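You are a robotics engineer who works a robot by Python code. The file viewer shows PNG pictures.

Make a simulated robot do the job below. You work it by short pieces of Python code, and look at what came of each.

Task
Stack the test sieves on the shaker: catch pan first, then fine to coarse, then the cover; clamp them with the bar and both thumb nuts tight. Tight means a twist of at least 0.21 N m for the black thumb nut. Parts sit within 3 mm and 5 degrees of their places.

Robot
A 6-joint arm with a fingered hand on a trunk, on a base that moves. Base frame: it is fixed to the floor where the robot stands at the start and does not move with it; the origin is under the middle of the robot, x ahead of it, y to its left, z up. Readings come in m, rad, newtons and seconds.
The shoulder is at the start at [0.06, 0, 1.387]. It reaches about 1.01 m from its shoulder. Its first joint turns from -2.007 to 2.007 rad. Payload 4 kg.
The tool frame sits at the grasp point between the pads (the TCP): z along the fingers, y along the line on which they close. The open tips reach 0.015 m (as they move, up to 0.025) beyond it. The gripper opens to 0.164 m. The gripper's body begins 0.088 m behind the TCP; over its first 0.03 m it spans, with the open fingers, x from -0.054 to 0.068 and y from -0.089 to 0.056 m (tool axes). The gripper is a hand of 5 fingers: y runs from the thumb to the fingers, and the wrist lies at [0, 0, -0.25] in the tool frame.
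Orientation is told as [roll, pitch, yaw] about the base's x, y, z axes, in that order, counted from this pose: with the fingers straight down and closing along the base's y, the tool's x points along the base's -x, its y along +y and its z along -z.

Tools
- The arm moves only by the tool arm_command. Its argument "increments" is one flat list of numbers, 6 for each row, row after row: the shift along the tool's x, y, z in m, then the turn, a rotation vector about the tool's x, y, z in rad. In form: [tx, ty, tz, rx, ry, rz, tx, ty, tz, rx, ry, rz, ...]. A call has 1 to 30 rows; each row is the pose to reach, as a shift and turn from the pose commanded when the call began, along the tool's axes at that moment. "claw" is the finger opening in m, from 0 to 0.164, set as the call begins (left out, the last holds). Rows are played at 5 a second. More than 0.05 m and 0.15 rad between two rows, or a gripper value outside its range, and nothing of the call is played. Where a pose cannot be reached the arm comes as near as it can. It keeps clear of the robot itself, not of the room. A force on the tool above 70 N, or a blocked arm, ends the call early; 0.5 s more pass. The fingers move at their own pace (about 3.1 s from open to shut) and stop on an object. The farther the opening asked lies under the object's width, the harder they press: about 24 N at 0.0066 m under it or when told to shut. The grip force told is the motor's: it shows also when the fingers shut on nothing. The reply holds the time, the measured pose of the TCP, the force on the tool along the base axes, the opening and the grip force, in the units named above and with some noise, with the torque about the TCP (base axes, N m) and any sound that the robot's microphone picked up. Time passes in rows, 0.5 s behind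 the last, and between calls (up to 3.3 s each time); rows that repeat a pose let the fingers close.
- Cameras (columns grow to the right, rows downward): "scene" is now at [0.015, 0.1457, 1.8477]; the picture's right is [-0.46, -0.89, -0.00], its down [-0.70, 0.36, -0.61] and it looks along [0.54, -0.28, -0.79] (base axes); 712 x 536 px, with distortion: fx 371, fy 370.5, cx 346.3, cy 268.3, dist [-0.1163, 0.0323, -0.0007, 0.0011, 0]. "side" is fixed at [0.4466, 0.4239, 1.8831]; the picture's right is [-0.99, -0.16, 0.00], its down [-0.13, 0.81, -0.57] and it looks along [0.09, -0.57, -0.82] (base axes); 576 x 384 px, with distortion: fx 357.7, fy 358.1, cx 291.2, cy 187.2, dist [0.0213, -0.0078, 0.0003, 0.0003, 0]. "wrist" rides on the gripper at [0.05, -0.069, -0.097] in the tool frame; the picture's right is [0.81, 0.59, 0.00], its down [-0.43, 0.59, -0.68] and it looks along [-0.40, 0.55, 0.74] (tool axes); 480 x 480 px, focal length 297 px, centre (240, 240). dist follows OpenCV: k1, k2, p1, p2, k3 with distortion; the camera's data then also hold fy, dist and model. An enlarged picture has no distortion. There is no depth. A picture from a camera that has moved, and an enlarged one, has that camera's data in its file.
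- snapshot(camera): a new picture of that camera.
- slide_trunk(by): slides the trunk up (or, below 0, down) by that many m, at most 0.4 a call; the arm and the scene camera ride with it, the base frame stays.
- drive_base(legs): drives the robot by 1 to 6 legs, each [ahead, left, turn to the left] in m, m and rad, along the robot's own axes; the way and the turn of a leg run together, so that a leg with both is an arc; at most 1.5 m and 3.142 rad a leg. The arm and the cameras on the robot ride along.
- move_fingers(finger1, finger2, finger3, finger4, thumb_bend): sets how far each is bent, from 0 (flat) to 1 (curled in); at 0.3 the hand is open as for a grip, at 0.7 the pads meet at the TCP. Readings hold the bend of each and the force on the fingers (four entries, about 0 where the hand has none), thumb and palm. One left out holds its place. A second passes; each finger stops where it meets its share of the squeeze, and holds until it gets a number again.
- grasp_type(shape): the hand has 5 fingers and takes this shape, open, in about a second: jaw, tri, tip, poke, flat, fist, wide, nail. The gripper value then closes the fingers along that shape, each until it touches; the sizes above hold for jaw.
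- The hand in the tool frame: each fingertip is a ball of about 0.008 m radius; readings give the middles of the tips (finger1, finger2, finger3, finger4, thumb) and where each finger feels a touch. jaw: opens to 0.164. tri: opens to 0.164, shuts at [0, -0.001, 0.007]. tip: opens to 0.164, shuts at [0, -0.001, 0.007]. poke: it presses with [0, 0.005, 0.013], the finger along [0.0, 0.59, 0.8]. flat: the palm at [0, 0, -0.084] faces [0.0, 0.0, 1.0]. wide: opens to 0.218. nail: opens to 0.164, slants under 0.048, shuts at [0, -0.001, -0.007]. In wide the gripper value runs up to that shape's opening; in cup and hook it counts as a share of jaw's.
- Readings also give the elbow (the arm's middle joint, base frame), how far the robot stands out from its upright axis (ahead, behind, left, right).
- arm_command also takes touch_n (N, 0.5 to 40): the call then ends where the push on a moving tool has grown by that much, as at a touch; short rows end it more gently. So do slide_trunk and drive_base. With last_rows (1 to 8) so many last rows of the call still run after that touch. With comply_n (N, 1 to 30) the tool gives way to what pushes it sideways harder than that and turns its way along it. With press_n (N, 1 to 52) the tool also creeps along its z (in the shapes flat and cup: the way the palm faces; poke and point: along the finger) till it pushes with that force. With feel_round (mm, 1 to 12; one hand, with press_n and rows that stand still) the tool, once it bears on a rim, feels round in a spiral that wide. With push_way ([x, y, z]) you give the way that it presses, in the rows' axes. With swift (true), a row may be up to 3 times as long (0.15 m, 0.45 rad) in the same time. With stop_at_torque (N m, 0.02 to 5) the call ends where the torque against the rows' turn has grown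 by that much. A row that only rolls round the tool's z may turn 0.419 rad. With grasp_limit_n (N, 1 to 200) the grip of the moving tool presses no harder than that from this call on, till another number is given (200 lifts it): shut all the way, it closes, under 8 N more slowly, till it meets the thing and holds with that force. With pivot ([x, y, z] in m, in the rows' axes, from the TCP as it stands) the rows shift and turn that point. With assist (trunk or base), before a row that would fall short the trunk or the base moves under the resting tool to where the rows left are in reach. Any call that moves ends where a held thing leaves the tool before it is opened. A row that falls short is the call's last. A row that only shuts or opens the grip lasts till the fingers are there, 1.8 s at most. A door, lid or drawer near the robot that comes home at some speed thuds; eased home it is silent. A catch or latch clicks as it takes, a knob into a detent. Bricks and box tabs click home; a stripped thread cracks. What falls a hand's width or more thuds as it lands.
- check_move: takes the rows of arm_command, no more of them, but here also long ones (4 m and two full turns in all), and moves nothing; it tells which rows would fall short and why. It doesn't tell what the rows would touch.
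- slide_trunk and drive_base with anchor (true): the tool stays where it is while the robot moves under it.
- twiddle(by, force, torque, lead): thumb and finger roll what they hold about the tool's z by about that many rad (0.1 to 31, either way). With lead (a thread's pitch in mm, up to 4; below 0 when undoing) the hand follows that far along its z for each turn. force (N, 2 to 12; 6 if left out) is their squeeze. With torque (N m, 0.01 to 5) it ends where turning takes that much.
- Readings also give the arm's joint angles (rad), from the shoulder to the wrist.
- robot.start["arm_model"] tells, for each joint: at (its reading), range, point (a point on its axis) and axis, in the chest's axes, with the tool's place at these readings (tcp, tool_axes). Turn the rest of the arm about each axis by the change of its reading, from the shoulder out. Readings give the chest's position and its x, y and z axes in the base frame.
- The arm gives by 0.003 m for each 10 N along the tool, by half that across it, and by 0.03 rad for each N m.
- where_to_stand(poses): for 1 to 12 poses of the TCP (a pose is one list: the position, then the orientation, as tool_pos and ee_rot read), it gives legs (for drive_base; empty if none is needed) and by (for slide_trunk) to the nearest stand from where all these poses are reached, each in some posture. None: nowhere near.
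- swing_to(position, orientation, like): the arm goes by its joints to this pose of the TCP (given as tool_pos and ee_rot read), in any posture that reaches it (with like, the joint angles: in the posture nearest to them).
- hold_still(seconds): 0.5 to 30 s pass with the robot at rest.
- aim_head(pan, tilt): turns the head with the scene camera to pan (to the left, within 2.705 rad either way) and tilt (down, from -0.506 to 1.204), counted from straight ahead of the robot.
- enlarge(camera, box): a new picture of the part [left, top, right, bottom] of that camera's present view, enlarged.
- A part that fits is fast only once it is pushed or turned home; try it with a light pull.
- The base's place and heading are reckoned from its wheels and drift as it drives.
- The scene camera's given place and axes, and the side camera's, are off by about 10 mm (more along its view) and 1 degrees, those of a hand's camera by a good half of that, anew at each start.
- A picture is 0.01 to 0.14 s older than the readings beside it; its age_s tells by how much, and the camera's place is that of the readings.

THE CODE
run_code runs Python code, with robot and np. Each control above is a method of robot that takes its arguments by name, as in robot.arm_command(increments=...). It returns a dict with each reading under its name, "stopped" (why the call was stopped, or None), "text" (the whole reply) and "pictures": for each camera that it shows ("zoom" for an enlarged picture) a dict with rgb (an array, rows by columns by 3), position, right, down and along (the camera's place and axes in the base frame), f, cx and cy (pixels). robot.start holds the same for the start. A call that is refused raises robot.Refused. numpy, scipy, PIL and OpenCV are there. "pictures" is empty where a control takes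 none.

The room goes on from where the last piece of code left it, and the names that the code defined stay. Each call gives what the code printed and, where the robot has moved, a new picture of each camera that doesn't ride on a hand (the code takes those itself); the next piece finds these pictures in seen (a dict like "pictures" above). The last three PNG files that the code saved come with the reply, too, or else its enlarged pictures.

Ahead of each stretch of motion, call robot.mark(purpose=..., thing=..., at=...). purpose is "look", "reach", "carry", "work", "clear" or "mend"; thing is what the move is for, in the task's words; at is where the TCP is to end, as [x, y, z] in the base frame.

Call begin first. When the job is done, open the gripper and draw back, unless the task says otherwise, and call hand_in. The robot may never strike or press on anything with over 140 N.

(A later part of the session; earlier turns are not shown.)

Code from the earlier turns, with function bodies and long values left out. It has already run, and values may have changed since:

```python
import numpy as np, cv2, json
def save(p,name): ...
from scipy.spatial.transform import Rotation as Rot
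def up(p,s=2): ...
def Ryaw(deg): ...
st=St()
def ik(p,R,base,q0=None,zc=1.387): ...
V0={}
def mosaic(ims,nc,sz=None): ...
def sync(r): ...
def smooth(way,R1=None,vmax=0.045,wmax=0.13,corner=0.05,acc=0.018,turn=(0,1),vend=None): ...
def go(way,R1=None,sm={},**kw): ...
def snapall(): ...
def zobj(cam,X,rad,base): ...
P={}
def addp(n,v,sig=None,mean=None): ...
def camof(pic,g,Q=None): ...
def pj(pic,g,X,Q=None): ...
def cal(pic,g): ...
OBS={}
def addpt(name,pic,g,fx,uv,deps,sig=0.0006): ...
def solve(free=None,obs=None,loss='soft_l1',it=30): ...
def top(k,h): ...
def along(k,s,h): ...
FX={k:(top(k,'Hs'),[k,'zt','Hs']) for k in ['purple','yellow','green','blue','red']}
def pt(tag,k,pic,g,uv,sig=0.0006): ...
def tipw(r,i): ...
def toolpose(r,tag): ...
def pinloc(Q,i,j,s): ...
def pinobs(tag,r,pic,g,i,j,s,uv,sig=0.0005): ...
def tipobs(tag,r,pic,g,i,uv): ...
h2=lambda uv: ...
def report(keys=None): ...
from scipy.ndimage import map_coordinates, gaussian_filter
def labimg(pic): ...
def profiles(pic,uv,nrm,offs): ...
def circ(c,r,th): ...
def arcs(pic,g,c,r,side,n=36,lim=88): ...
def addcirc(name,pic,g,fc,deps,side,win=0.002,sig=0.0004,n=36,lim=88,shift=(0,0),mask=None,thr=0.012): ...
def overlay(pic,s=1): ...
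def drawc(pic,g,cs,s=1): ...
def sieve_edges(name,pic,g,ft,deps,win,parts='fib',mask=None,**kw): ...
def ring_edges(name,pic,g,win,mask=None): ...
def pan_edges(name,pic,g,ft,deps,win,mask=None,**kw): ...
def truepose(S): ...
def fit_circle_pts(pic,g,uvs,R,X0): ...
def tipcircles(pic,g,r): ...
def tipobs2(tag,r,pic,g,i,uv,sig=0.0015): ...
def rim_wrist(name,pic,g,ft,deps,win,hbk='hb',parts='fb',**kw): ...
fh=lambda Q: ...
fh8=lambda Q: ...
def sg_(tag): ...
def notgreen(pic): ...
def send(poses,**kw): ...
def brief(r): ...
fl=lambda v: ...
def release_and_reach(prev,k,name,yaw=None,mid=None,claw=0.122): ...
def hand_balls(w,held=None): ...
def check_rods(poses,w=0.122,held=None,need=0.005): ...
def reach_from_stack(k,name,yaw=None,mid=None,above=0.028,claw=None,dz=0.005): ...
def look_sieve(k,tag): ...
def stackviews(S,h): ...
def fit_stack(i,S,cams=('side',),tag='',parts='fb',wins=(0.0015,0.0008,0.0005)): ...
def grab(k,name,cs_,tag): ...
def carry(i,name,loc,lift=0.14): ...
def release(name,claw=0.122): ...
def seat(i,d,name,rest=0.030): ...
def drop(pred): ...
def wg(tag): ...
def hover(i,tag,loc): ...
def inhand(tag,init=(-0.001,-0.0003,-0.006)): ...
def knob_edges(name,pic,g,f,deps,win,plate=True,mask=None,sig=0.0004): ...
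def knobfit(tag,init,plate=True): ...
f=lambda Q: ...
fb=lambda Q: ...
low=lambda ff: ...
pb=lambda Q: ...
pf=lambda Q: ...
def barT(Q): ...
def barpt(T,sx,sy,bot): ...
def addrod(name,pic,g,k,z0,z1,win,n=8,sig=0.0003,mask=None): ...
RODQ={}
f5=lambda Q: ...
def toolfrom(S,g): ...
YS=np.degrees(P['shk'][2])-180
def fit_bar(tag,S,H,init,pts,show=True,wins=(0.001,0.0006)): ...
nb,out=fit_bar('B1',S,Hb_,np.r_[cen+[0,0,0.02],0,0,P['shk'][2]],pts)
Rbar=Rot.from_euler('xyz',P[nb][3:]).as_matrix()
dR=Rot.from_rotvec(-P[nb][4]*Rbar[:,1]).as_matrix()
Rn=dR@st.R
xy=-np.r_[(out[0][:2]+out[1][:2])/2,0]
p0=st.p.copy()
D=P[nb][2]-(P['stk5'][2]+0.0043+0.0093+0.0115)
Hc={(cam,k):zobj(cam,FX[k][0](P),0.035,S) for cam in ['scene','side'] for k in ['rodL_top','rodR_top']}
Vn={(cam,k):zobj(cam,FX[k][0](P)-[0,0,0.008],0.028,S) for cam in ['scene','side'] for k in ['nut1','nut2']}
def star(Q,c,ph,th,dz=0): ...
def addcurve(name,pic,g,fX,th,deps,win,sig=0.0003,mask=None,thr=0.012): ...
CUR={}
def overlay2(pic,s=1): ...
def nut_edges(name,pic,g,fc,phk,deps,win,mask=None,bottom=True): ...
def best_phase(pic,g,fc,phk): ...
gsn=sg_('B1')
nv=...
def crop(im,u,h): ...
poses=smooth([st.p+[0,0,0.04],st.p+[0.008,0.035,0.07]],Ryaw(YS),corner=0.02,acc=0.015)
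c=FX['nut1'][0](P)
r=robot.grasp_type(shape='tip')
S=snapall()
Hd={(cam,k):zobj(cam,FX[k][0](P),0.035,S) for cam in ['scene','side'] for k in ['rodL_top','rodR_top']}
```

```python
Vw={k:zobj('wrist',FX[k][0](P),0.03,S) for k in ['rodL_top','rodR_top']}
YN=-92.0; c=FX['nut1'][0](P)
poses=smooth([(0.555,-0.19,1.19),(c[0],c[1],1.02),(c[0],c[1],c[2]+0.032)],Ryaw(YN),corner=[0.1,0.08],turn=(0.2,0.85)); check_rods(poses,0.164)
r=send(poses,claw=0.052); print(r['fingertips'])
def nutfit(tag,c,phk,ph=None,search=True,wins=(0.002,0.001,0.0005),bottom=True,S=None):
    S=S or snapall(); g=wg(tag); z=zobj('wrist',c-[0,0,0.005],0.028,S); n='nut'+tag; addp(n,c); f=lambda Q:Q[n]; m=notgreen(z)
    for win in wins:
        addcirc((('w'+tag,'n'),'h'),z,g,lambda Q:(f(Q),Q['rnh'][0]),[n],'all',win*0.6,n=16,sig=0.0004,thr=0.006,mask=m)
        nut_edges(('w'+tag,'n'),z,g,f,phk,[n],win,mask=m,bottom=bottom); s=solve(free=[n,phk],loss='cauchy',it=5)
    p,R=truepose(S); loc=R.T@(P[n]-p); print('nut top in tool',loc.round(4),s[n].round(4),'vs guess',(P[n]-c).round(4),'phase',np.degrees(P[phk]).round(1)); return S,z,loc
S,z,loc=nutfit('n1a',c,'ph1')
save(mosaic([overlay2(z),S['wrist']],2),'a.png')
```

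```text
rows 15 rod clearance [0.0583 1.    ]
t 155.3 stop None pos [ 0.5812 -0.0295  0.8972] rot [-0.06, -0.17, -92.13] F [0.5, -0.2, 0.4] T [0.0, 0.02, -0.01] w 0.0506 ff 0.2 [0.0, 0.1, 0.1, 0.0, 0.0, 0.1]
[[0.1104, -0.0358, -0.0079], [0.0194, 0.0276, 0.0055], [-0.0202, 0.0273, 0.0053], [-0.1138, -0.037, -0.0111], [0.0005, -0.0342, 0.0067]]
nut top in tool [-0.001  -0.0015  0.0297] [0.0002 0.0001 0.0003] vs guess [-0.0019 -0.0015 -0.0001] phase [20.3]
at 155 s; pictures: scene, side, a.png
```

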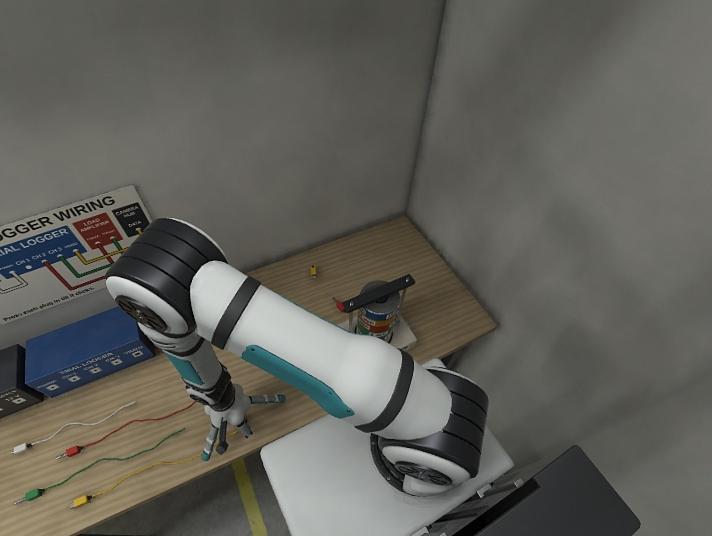

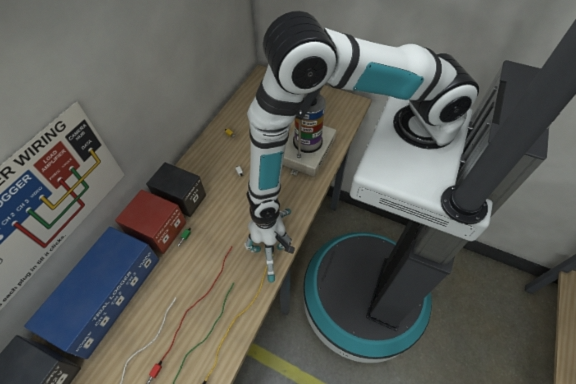

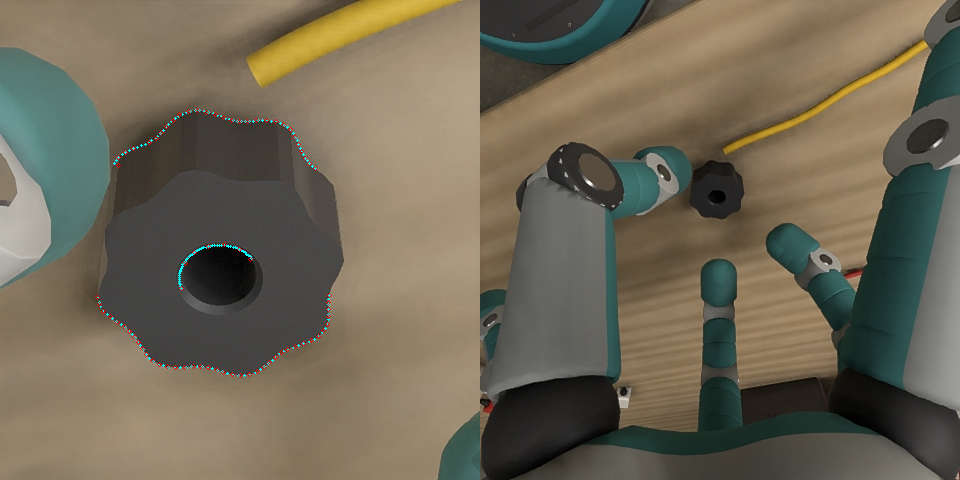

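```python
def pick_nut(tag,loc,phk):
    dl=loc-np.array([-0.001,0.0,0.0005]); tgt=st.p+st.R@dl
    robot.mark(purpose='reach',thing='thumb nut',at=fl(tgt))
    go([tgt],sm=dict(acc=0.008))
    S=snapall(); p,R=truepose(S)
    S,z,l2=nutfit(tag+'b',p+R@np.array([-0.001,0,0.0005]),phk,S=S); im=overlay2(z); save(mosaic([im,S['wrist']],2),'a.png')
    assert np.linalg.norm(l2[:2])<0.004
    r=send([(st.p,st.R)],claw=0.015,grasp_limit_n=10); print(r.get('touch'),r['fingertips'])
    S=snapall(); p,R=truepose(S)
    S,z,l3=nutfit(tag+'c',p+R@l2,phk,S=S); save(mosaic([im,overlay2(z),S['wrist']],3),'a.png')
    return r,l3
r,locn=pick_nut('n1',loc,'ph1')
```

```text
t 156.5 stop None pos [ 0.58   -0.028   0.8686] rot [-0.06, -0.17, -92.13] F [0.0, -0.7, -0.7] T [-0.02, 0.01, 0.0] w 0.0506 ff 0.1 [0.0, 0.0, 0.1, 0.1, 0.0, 0.0]
nut top in tool [-0.0014  0.0013  0.0008] [0.0002 0.0002 0.0003] vs guess [ 0.0012 -0.0005 -0.0003] phase [20.3]
t 158.0 stop None pos [ 0.5804 -0.0281  0.8686] rot [-0.06, -0.17, -92.13] F [-0.5, 1.3, -0.3] T [0.0, 0.01, -0.02] w 0.0256 ff 10.7 [0.1, 4.8, 4.9, 0.0, 7.7, 0.1]
   | mean force: [0.2, -0.03, 0.2]
[None, [0.0096, 0.0129, 0.0056], [-0.0082, 0.0113, 0.0058], None, [-0.0002, -0.0134, 0.0062]] [[0.1, -0.032, 0.0001], [0.0133, 0.0166, 0.0062], [-0.0119, 0.017, 0.0059], [-0.1012, -0.0337, -0.0016], [0.0002, -0.0182, 0.0063]]
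nut top in tool [-0.0013  0.0017 -0.0002] [0.0003 0.0002 0.0004] vs guess [0.0005 0.0001 0.0009] phase [20.3]
at 158 s; pictures: scene, side, a.png
```

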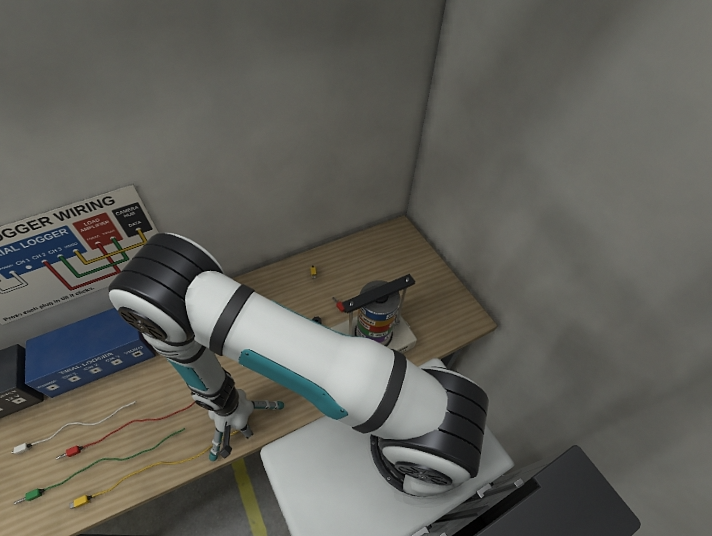

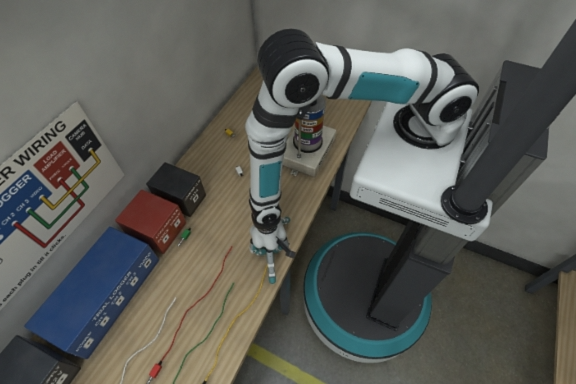

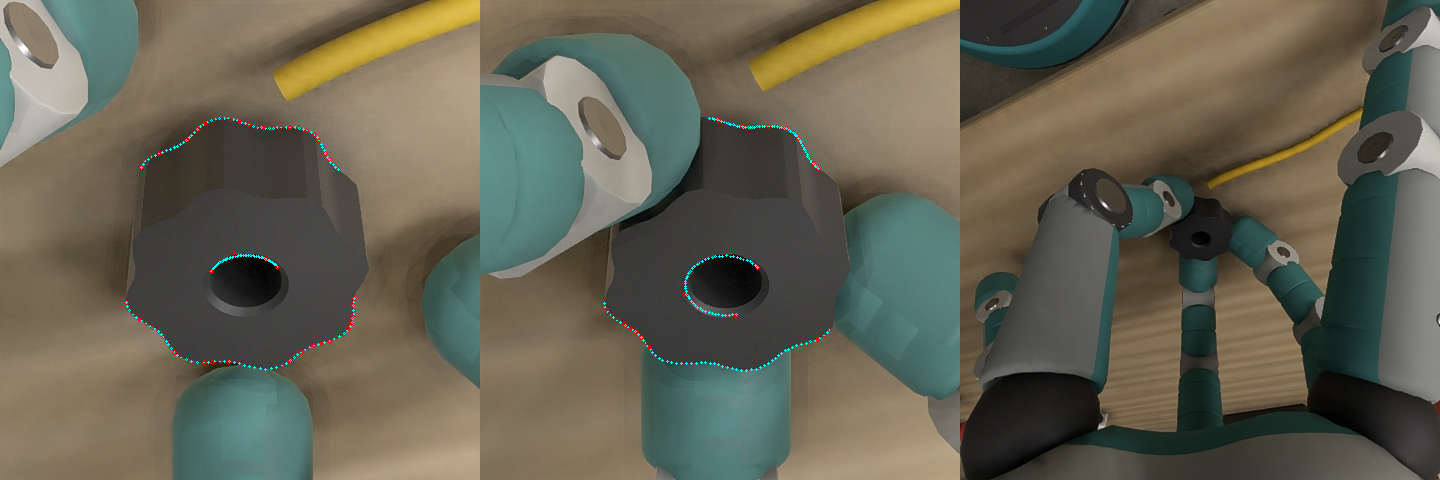

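```python
addp('rb',np.r_[P['shk'][:2],1.114,0,0,P['shk'][2]],[.01,.01,.01,.05,.05,.05]); gsr=sg_('rb')
Trb=lambda Q:(Q['rb'][:3],Rot.from_euler('xyz',Q['rb'][3:]).as_matrix())
pts={('scene','rodL_top'):[(1,-1,0,(182,219)),(1,1,0,(255,344)),(1,1,1,(255,378))],('scene','rodR_top'):[(-1,-1,0,(319,161)),(-1,1,0,(404,269)),(-1,1,1,(396,307))],('side','rodL_top'):[(1,-1,0,(144,226)),(1,-1,1,(144,266)),(1,1,0,(272,268)),(1,1,1,(271,307))],('side','rodR_top'):[(-1,-1,0,(212,131)),(-1,1,0,(330,165)),(-1,1,1,(327,208))]}
for (cam,k),lst in pts.items():
    for it in lst: addpt(('rb',cam,k,it[:3]),Hd[cam,k],gsr if cam=='scene' else 'c_side',barpt(Trb,*it[:3]),it[3],['rb'],0.0003)
pt('rbs','rodL_top',Hd['scene','rodL_top'],gsr,(314,219),0.0003);pt('rbs','rodR_top',Hd['scene','rodR_top'],gsr,(294,227),0.0003);pt('rbd','rodR_top',Hd['side','rodR_top'],'c_side',(249,164),0.0003)
sg=solve(free=['rb',gsr[0]]); print(P['rb'][:3].round(4),np.degrees(P['rb'][3:]).round(2),P[gsr[0]].round(4),[OBS[k][1](P).round(1) for k in OBS if k[0] in('rbs','rbd')])
def carry_nut(k,locn,yaw,way):
    rt=FX[k][0](P); Rg=Ryaw(yaw); tgt=rt+[0,0,0.019+0.007]-Rg@locn-np.array([-0.0005,0.001,0])
    robot.mark(purpose='carry',thing='thumb nut',at=fl(tgt-[0,0,0.009]))
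    poses=smooth(way+[np.r_[tgt[:2],1.19],tgt],Rg,corner=[0.08]*len(way)+[0.035],vmax=0.044,acc=0.015,vend=0.6,turn=(0.2,0.8)); check_rods(poses,0.03)
    return send(poses)
r=carry_nut('rodL_top',locn,-70,[st.p+[0,0,0.15],np.array([0.555,-0.2,1.185])]); print(r.get('touch'),r['fingertips'])
S=snapall(); rt=FX['rodL_top'][0](P)
Hn={cam:zobj(cam,rt+[0,0,0.008],0.035,S) for cam in ['scene','side','wrist']}
save(mosaic([Hn['scene'],Hn['side'],Hn['wrist'],S['wrist']],2),'a.png')
```

```text
[ 0.521  -0.454   1.1141] [7.400e-01 1.000e-02 7.427e+01] [ 0.     -0.     -0.      0.      0.0001  0.    ] [array([-0.3, -0.1]), array([ 0.5, -0.8]), array([-0.7,  0.2])]
rows 17 rod clearance [1.47e-02 1.70e+01]
t 161.9 stop None pos [ 0.5399 -0.3796  1.1442] rot [-0.17, 0.0, -70.19] F [0.0, -0.2, -0.6] T [0.01, 0.01, -0.02] w 0.0255 ff 10.2 [0.1, 5.2, 4.9, 0.0, 7.6, 0.1]
[None, [0.0077, 0.0129, 0.0061], [-0.0077, 0.0126, 0.0062], None, [0.0002, -0.0122, 0.0058]] [[0.089, -0.0289, 0.005], [0.0114, 0.0166, 0.006], [-0.0119, 0.017, 0.0059], [-0.0887, -0.0286, 0.0051], [0.0002, -0.0182, 0.0063]]
at 162 s; pictures: scene, side, a.png
```

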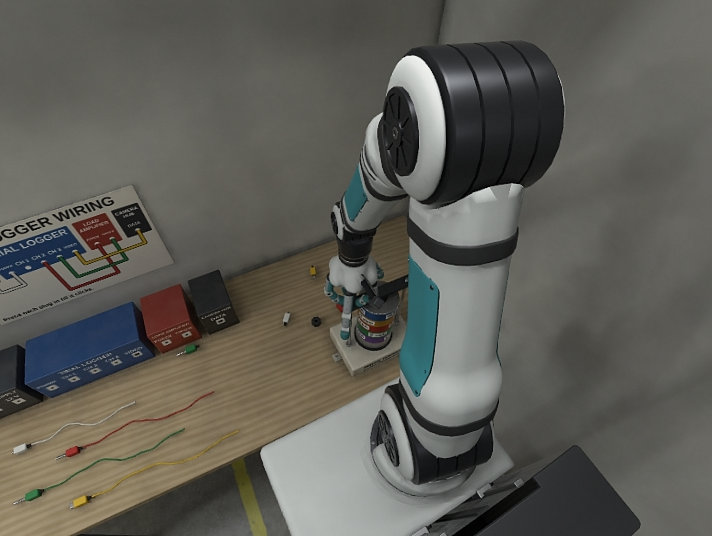

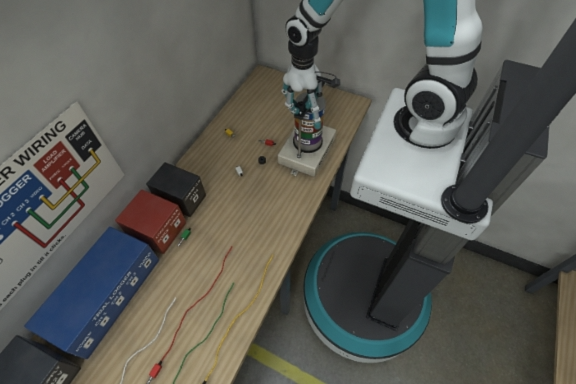

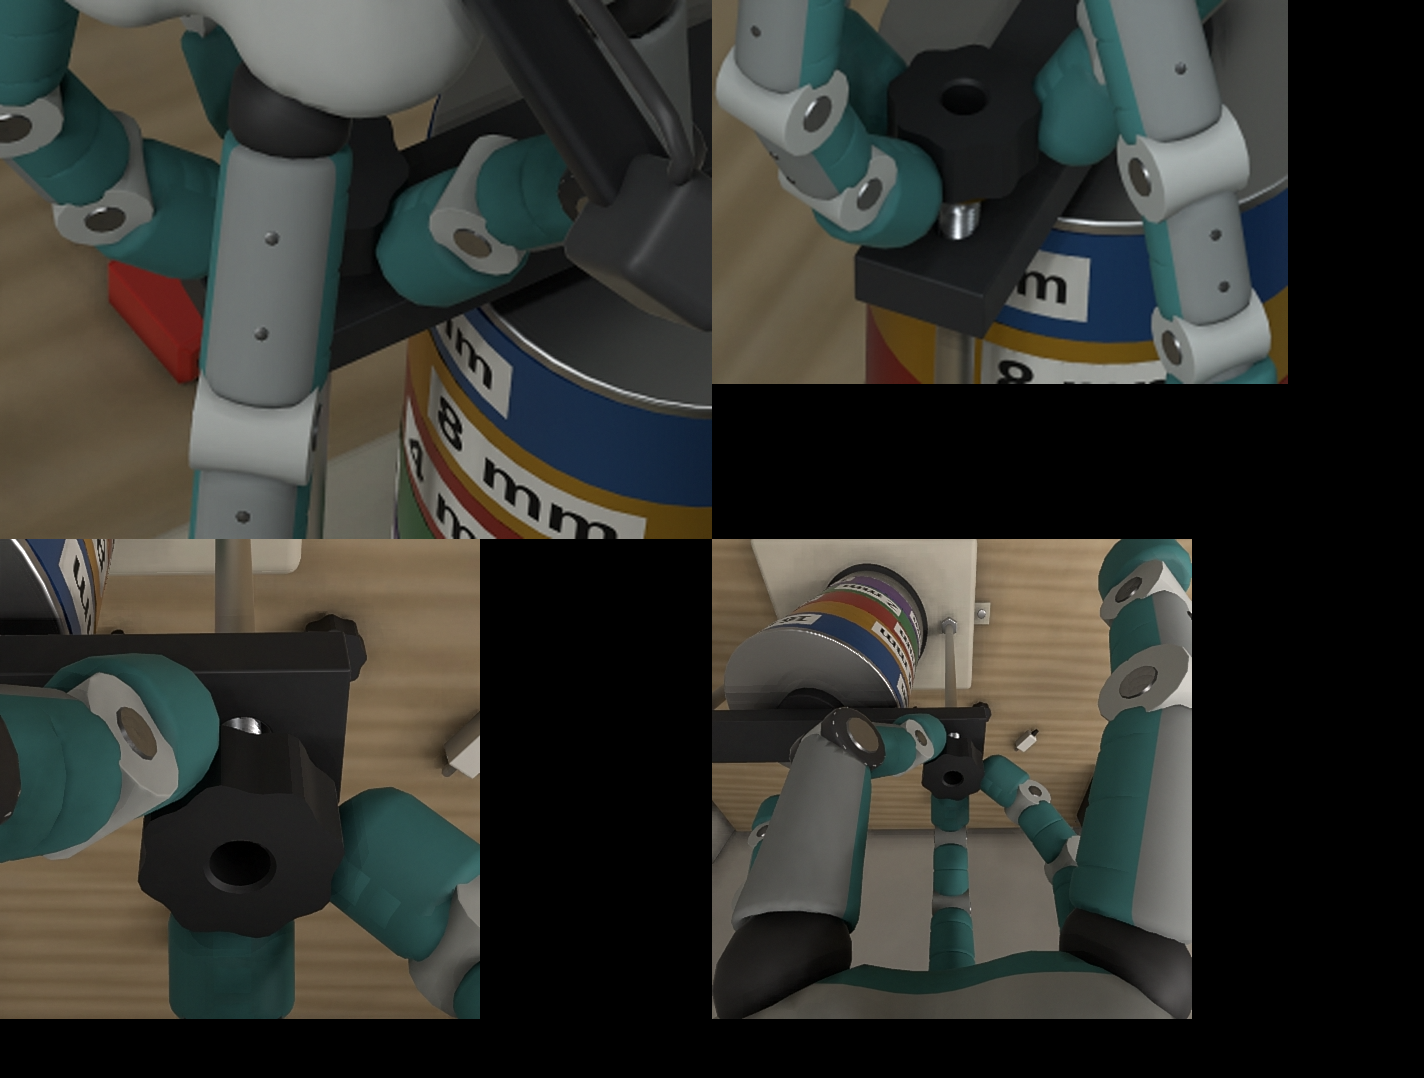

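```python
def nut_hover(tag,S,H,k,sx,locn,phk,wpts,hole):
    g=wg(tag); n='nut'+tag; p,R=truepose(S); addp(n,p+R@locn); f=lambda Q:Q[n]; zw=H['wrist']; m=notgreen(zw); md=notgreen(H['side'])
    for it in wpts: addpt((tag,'w',it[:3]),zw,g,barpt(Trb,*it[:3]),it[3],['rb'],0.0002)
    for cam,uv in hole.items(): addpt((tag,cam,'hole'),H[cam],{'wrist':g,'side':'c_side','scene':sg_(tag)}[cam],f,uv,[n],0.0003)
    solve(free=[n,g[0]]); best_phase(zw,g,f,phk)
    for win in [0.001,0.0006]:
        addrod((tag,'rod'),S['_rodpic'],g,k,0.96,1.09,0.0012,n=10)
        for b_,nm in [(1,'bb'),(0,'bt')]:
            addcurve((tag,nm),zw,g,(lambda Q,th,b_=b_:(lambda t:t[0]+np.c_[th,np.full(len(th),Q['bdim'][1]),np.full(len(th),-b_*Q['bdim'][2])]@t[1].T)(Trb(Q))),sx*np.linspace(0.045,0.092,16),['rb'],win,mask=m,thr=0.008)
        nut_edges((tag,'wn'),zw,g,f,phk,[n],win,mask=m,bottom=False)
        addcirc((tag,'wh'),zw,g,lambda Q:(f(Q),Q['rnh'][0]),[n],'all',win*0.6,n=16,sig=0.0004,thr=0.006,mask=m)
        nut_edges((tag,'dn'),H['side'],'c_side',f,phk,[n],win,mask=md,bottom=False)
        s=solve(free=[n,g[0],phk],loss='cauchy')
    d=P[n]-FX[k][0](P); print('nut top - rod top',d.round(4),s[n].round(4),'ew',P[g[0]].round(4),'nut-cmd',(P[n]-st.p).round(4))
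    ims=[]
    for cam,gg in [('scene','c_scene'),('side','c_side'),('wrist',g)]:
        im=overlay2(H[cam]); rt=FX[k][0](P)
        for c_,r_,col in [(P[n],0.0048,(0,255,0)),(np.r_[rt[:2],1.1141],0.004,(255,255,0))]:
            for u in pj(H[cam],gg,circ(c_,r_,np.linspace(0,6.28,16))): cv2.circle(im,tuple(np.round(u).astype(int)),1,col,-1)
        ims.append(im)
    im=np.asarray(S['_rodpic']['rgb']).copy()
    if (tag,'rod') in OBS:
        for u in RODQ[tag,'rod'][1]: cv2.circle(im,tuple(np.round(u).astype(int)),2,(255,0,0),1)
    save(mosaic(ims+[im],2),'a.png'); return d
S['_rodpic']=zobj('wrist',rt-[0,0,0.08],0.06,S); addp('phh',0.0)
d=nut_hover('n1h',S,Hn,'rodL_top',1,locn,'phh',[(1,1,0,(350,131)),(1,1,1,(347,95))],{'wrist':(240,325),'side':(252,98)})
```

```text
nut top - rod top [-0.0005  0.0001  0.0247] [0.0002 0.0002 0.0002] ew [ 0.0001 -0.0008 -0.0011  0.0002  0.0007  0.0002] nut-cmd [ 0.0011  0.0004 -0.0011]
at 162 s; pictures: a.png
```

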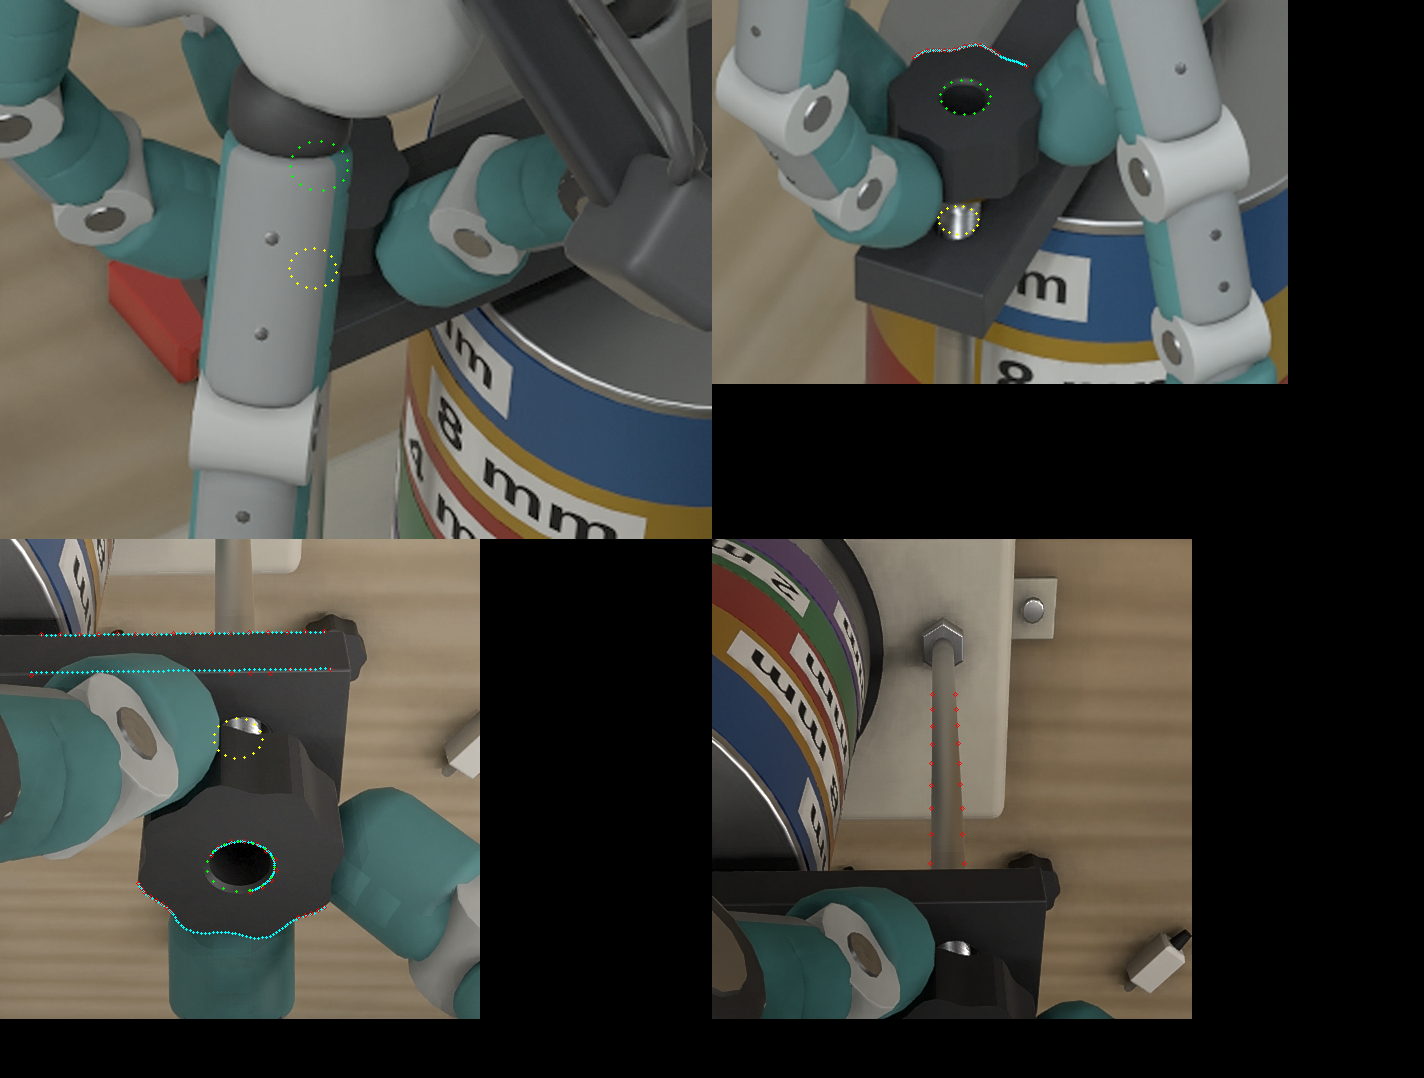

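```python
p0=st.p.copy(); xy=np.r_[-d[:2],0]
r=send([(p0+xy*f+[0,0,-z],st.R) for f,z in [(1,0.002),(1,0.004),(1,0.0055),(1,0.007),(1,0.0085),(1,0.010),(1,0.0115),(1,0.013)]],touch_n=3)
print(p0[2]-st.p[2],r.get('touch'))
def nutpics(k,S=None):
    S=S or snapall(); rt=FX[k][0](P); H={cam:zobj(cam,rt+[0,0,0.008],0.035,S) for cam in ['scene','side','wrist']}; S['_rodpic']=zobj('wrist',rt-[0,0,0.08],0.06,S)
    save(mosaic([H['scene'],H['side'],H['wrist'],S['wrist']],2),'a.png'); return S,H
S,H=nutpics('rodL_top')
```

```text
t 163.6 stop stopped in row 6: the force on the tool changed by as much as was asked; the commanded pose now lies on the row's line, as far along as the tool got pos [ 0.5418 -0.3796  1.1386] rot [-0.17, 0.0, -70.19] F [-1.3, 0.2, -0.4] T [0.0, 0.0, 0.0] w 0.0256 ff 10.1 [0.1, 5.0, 4.1, 0.0, 8.1, 0.1]
0.0082207758229762 [None, [0.0089, 0.0116, 0.005], [-0.0085, 0.0115, 0.0056], None, [-0.0002, -0.0132, 0.0062]]
at 164 s; pictures: scene, side, a.png
```

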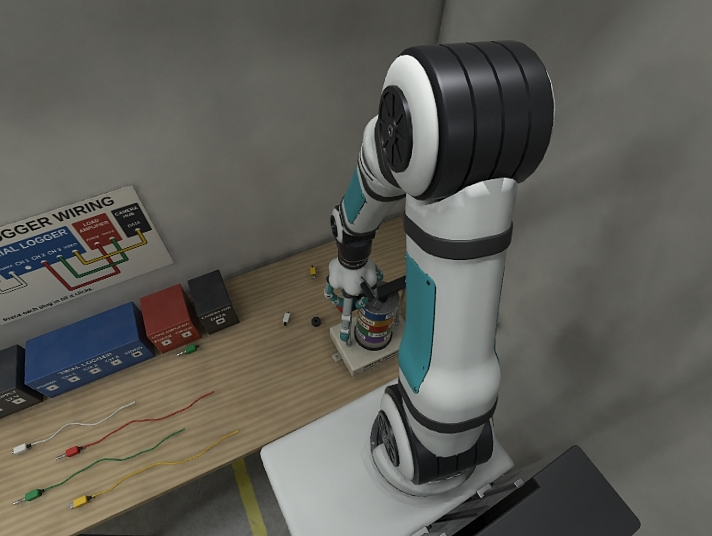

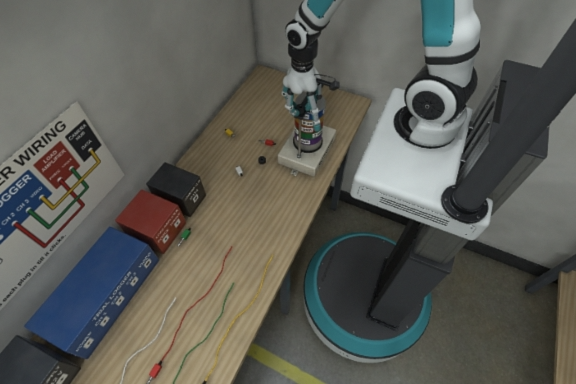

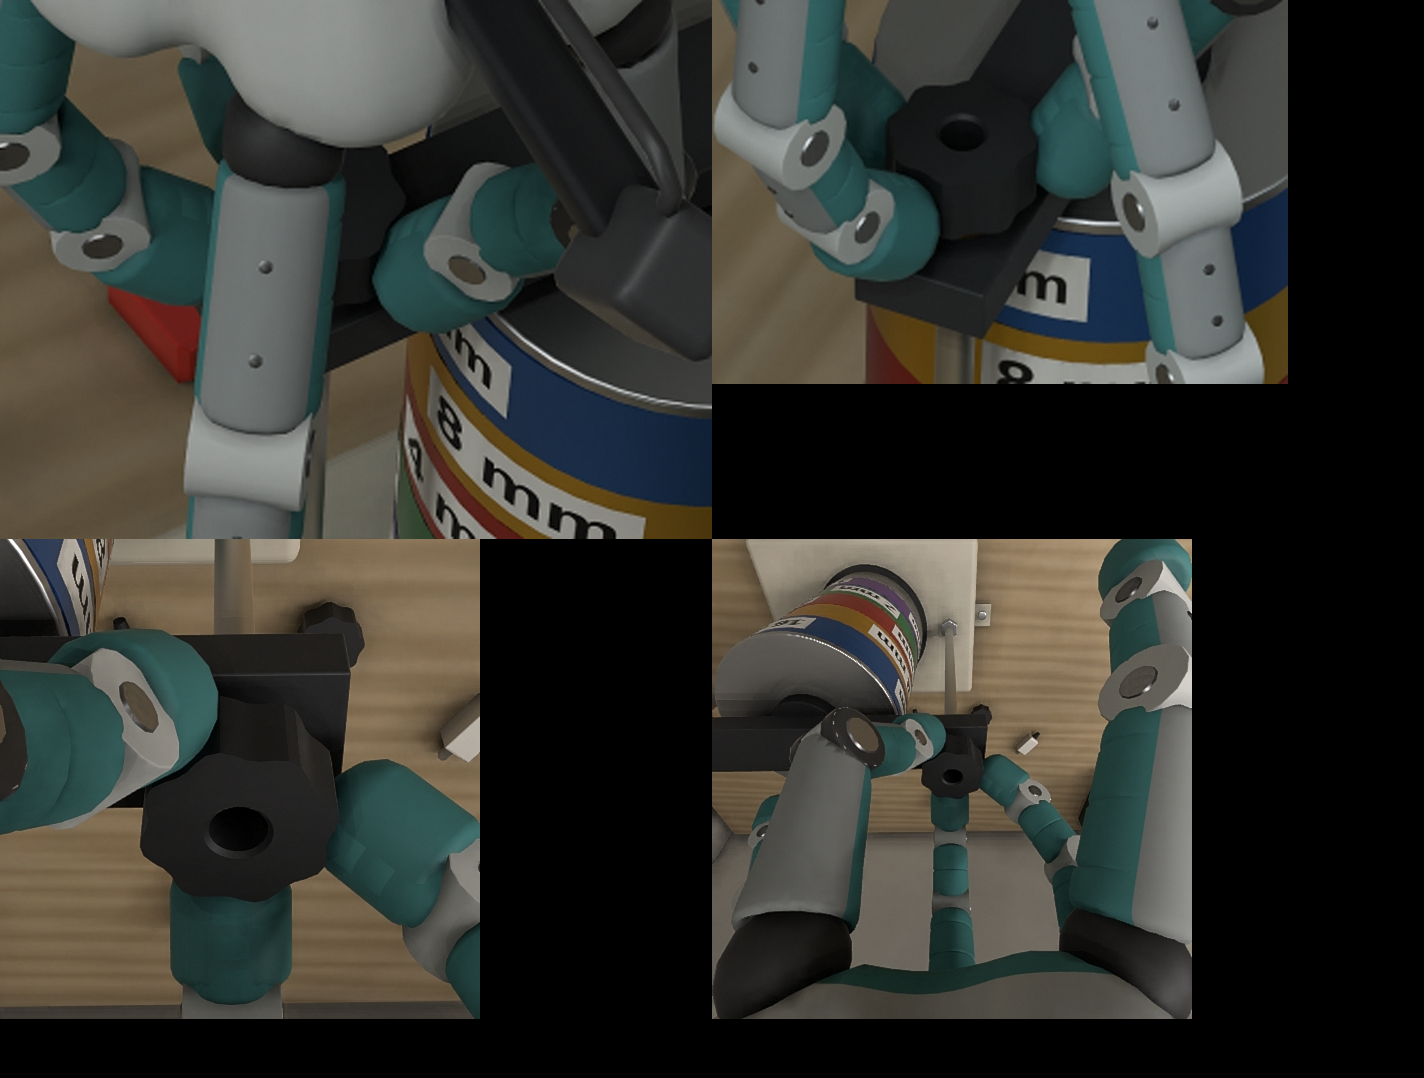

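```python
robot.mark(purpose='work',thing='thumb nut',at=fl(st.p-[0,0,0.004]))
r=robot.twiddle(by=3.2,force=6,torque=0.12,lead=1.25); st.last=r; print(r['text'])
S,H=nutpics('rodL_top')
```

```text
time: 172.8
tool_pos: [0.5424, -0.3784, 1.1386]
ee_rot: [0.005, -0.002, 1.864]
wrist_force: [0.8, 0.4, -0.5]
mean force: [0.06, 0.24, -0.41]
ft_torque: [0.03, 0.04, 0.02]
gripper_width: 0.036
finger_force: 0.1
shape: tip
bend: [0.0, 0.61, 0.62, 0.0, 0.61]
finger forces: [0.1, 0.0, 0.1, 0.1, 0.1, 0.1]
fingertips: [[0.1125, -0.0364, -0.0105], [0.0156, 0.0213, 0.0059], [-0.0153, 0.0193, 0.0071], [-0.1128, -0.035, -0.0112], [-0.0007, -0.0248, 0.0057]]
joint angles: [0.215, 0.248, 0.0, 2.372, -0.005, 0.525, 2.375]
elbow: [0.3327, -0.2706, 1.7184]
trunk travel left (down, up): [-0.915, 0.075]
robot x, y, heading: [0.1642, -0.2003, -0.259]
stands out: [0.529, 0.331, 0.318, 0.314]
chest position: [0.1648, -0.1976, 1.3862]
chest axes: [[0.9664, -0.2572, -0.0009], [0.2572, 0.9664, -0.0006], [0.001, 0.0003, 1.0]]
head pan, tilt: [-0.478, 0.909]
fingers rolled: 3.194
strokes: 2
at 173 s; pictures: scene, side, a.png
```

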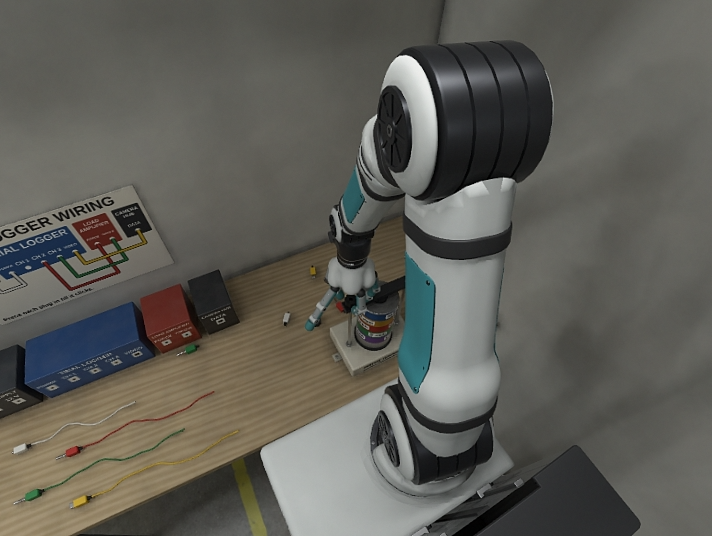

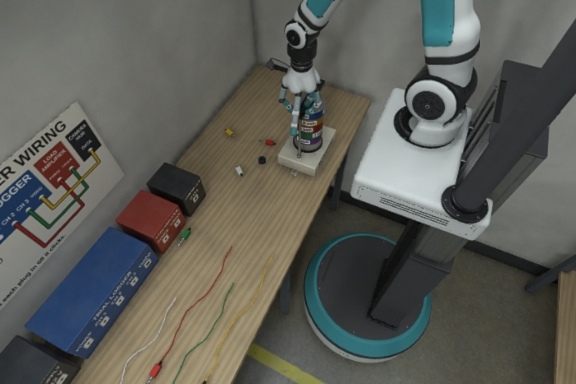

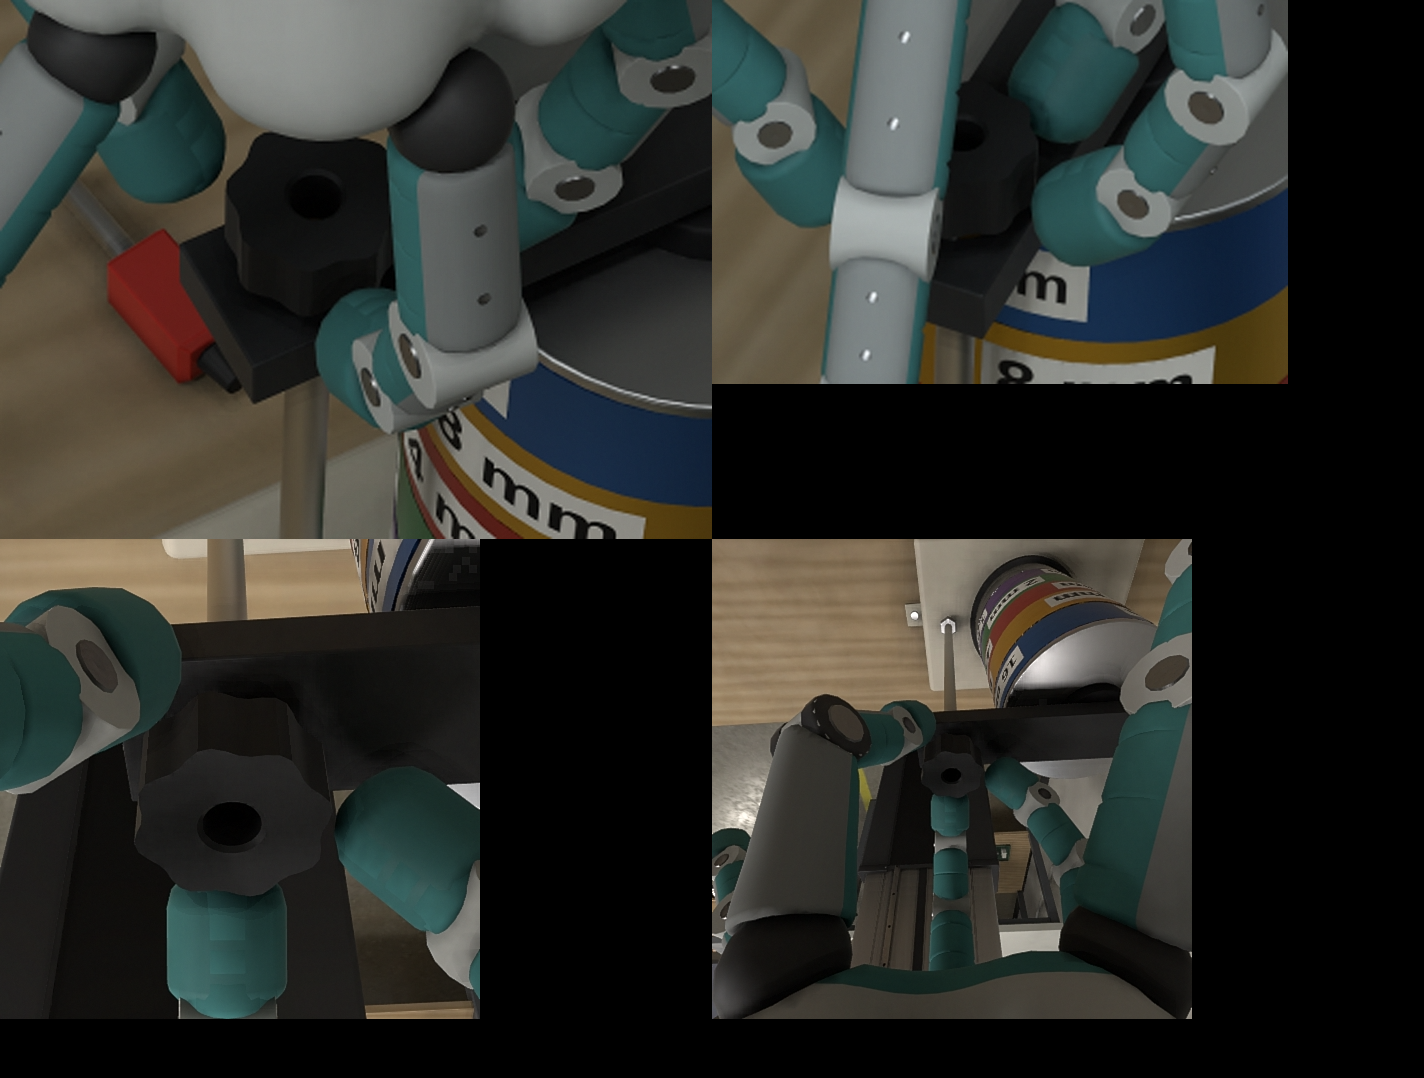

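```python
def nut_on_rod(tag,S,H,k,z0,phk,cams=('scene','wrist'),show=True):
    """height and lobe angle of a nut on its rod"""
    n='nut'+tag; rt=FX[k][0](P); addp(n,np.r_[rt[:2],z0],[0.0002,0.0002,0.01]); f=lambda Q:Q[n]; gs=sg_(tag); g=wg(tag); G={'scene':gs,'side':'c_side','wrist':g}
    cams=[c for c in cams]; best=[]
    c0=cams[0]
    for dz in np.arange(-0.005,0.0051,0.0004):
        c=np.r_[rt[:2],z0+dz]; th=np.linspace(0,6.28,24,endpoint=False); uv=pj(H[c0],G[c0],circ(c,0.0036,th)); uo=pj(H[c0],G[c0],circ(c,0.0056,th)); L=labimg(H[c0]).mean(2)
        best.append((np.median(map_coordinates(L,[uo[:,1],uo[:,0]],order=1)-map_coordinates(L,[uv[:,1],uv[:,0]],order=1))+np.mean(map_coordinates(L,[uo[:,1],uo[:,0]],order=1)-map_coordinates(L,[uv[:,1],uv[:,0]],order=1)),z0+dz))
    P[n][2]=max(best)[1]+0.0004
    best_phase(H[c0],G[c0],f,phk)
    for win in [0.0008,0.0005]:
        for cam in cams:
            m=notgreen(H[cam]); nut_edges((tag,cam,'n'),H[cam],G[cam],f,phk,[n],win if cam!='wrist' else 2*win,mask=m,bottom=False)
            addcirc((tag,cam,'h'),H[cam],G[cam],lambda Q:(f(Q),Q['rnh'][0]),[n],'near',win,n=10,lim=60,sig=0.0004,thr=0.006,mask=m)
        s=solve(free=[n,phk]+([g[0]] if 'wrist' in cams else []),loss='cauchy')
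    print('nut top z',P[n][2].round(4),'+-',s[n][2].round(4),'above bar',(P[n][2]-P['rb'][2]).round(4),'xy',(P[n]-rt)[:2].round(4),'phase',(np.degrees(P[phk][0])%45).round(1))
    if show: save(mosaic([overlay2(H[c]) for c in ['scene','side','wrist']]+[S['wrist']],2),'a.png')
    return P[n][2]
z1=nut_on_rod('t1',S,H,'rodL_top',1.138,'phh')
save(mosaic([overlay2(H[c]) for c in ['scene','wrist']],2),'b.png')
r=robot.twiddle(by=6.3,force=6,torque=0.1,lead=1.25); st.last=r; sync(r); print(r['text'])
S,H=nutpics('rodL_top')
```

```text
nut top z 1.137 +- 0.0003 above bar 0.0229 xy [0. 0.] phase 41.7
time: 201.0
tool_pos: [0.5416, -0.3777, 1.1359]
ee_rot: [0.011, -0.004, 1.852]
wrist_force: [-0.1, 0.5, -0.2]
mean force: [0.07, -0.35, -0.18]
ft_torque: [-0.03, 0.03, -0.03]
gripper_width: 0.0368
finger_force: 0.1
shape: tip
bend: [0.0, 0.61, 0.61, 0.0, 0.61]
finger forces: [0.1, 0.0, 0.0, 0.0, 0.0, 0.1]
fingertips: [[0.1113, -0.0363, -0.0086], [0.0161, 0.0208, 0.0074], [-0.0142, 0.0212, 0.0075], [-0.1128, -0.035, -0.0112], [0.0005, -0.027, 0.0066]]
joint angles: [0.213, 0.253, 0.0, 2.368, -0.009, 0.529, 2.398]
elbow: [0.3338, -0.2708, 1.7177]
trunk travel left (down, up): [-0.915, 0.075]
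robot x, y, heading: [0.1642, -0.2003, -0.259]
stands out: [0.529, 0.331, 0.318, 0.314]
chest position: [0.1648, -0.1977, 1.3862]
chest axes: [[0.9664, -0.2572, -0.0009], [0.2572, 0.9664, -0.0006], [0.0011, 0.0003, 1.0]]
head pan, tilt: [-0.478, 0.909]
fingers rolled: 6.301
strokes: 3
at 201 s; pictures: scene, side, b.png, a.png
```

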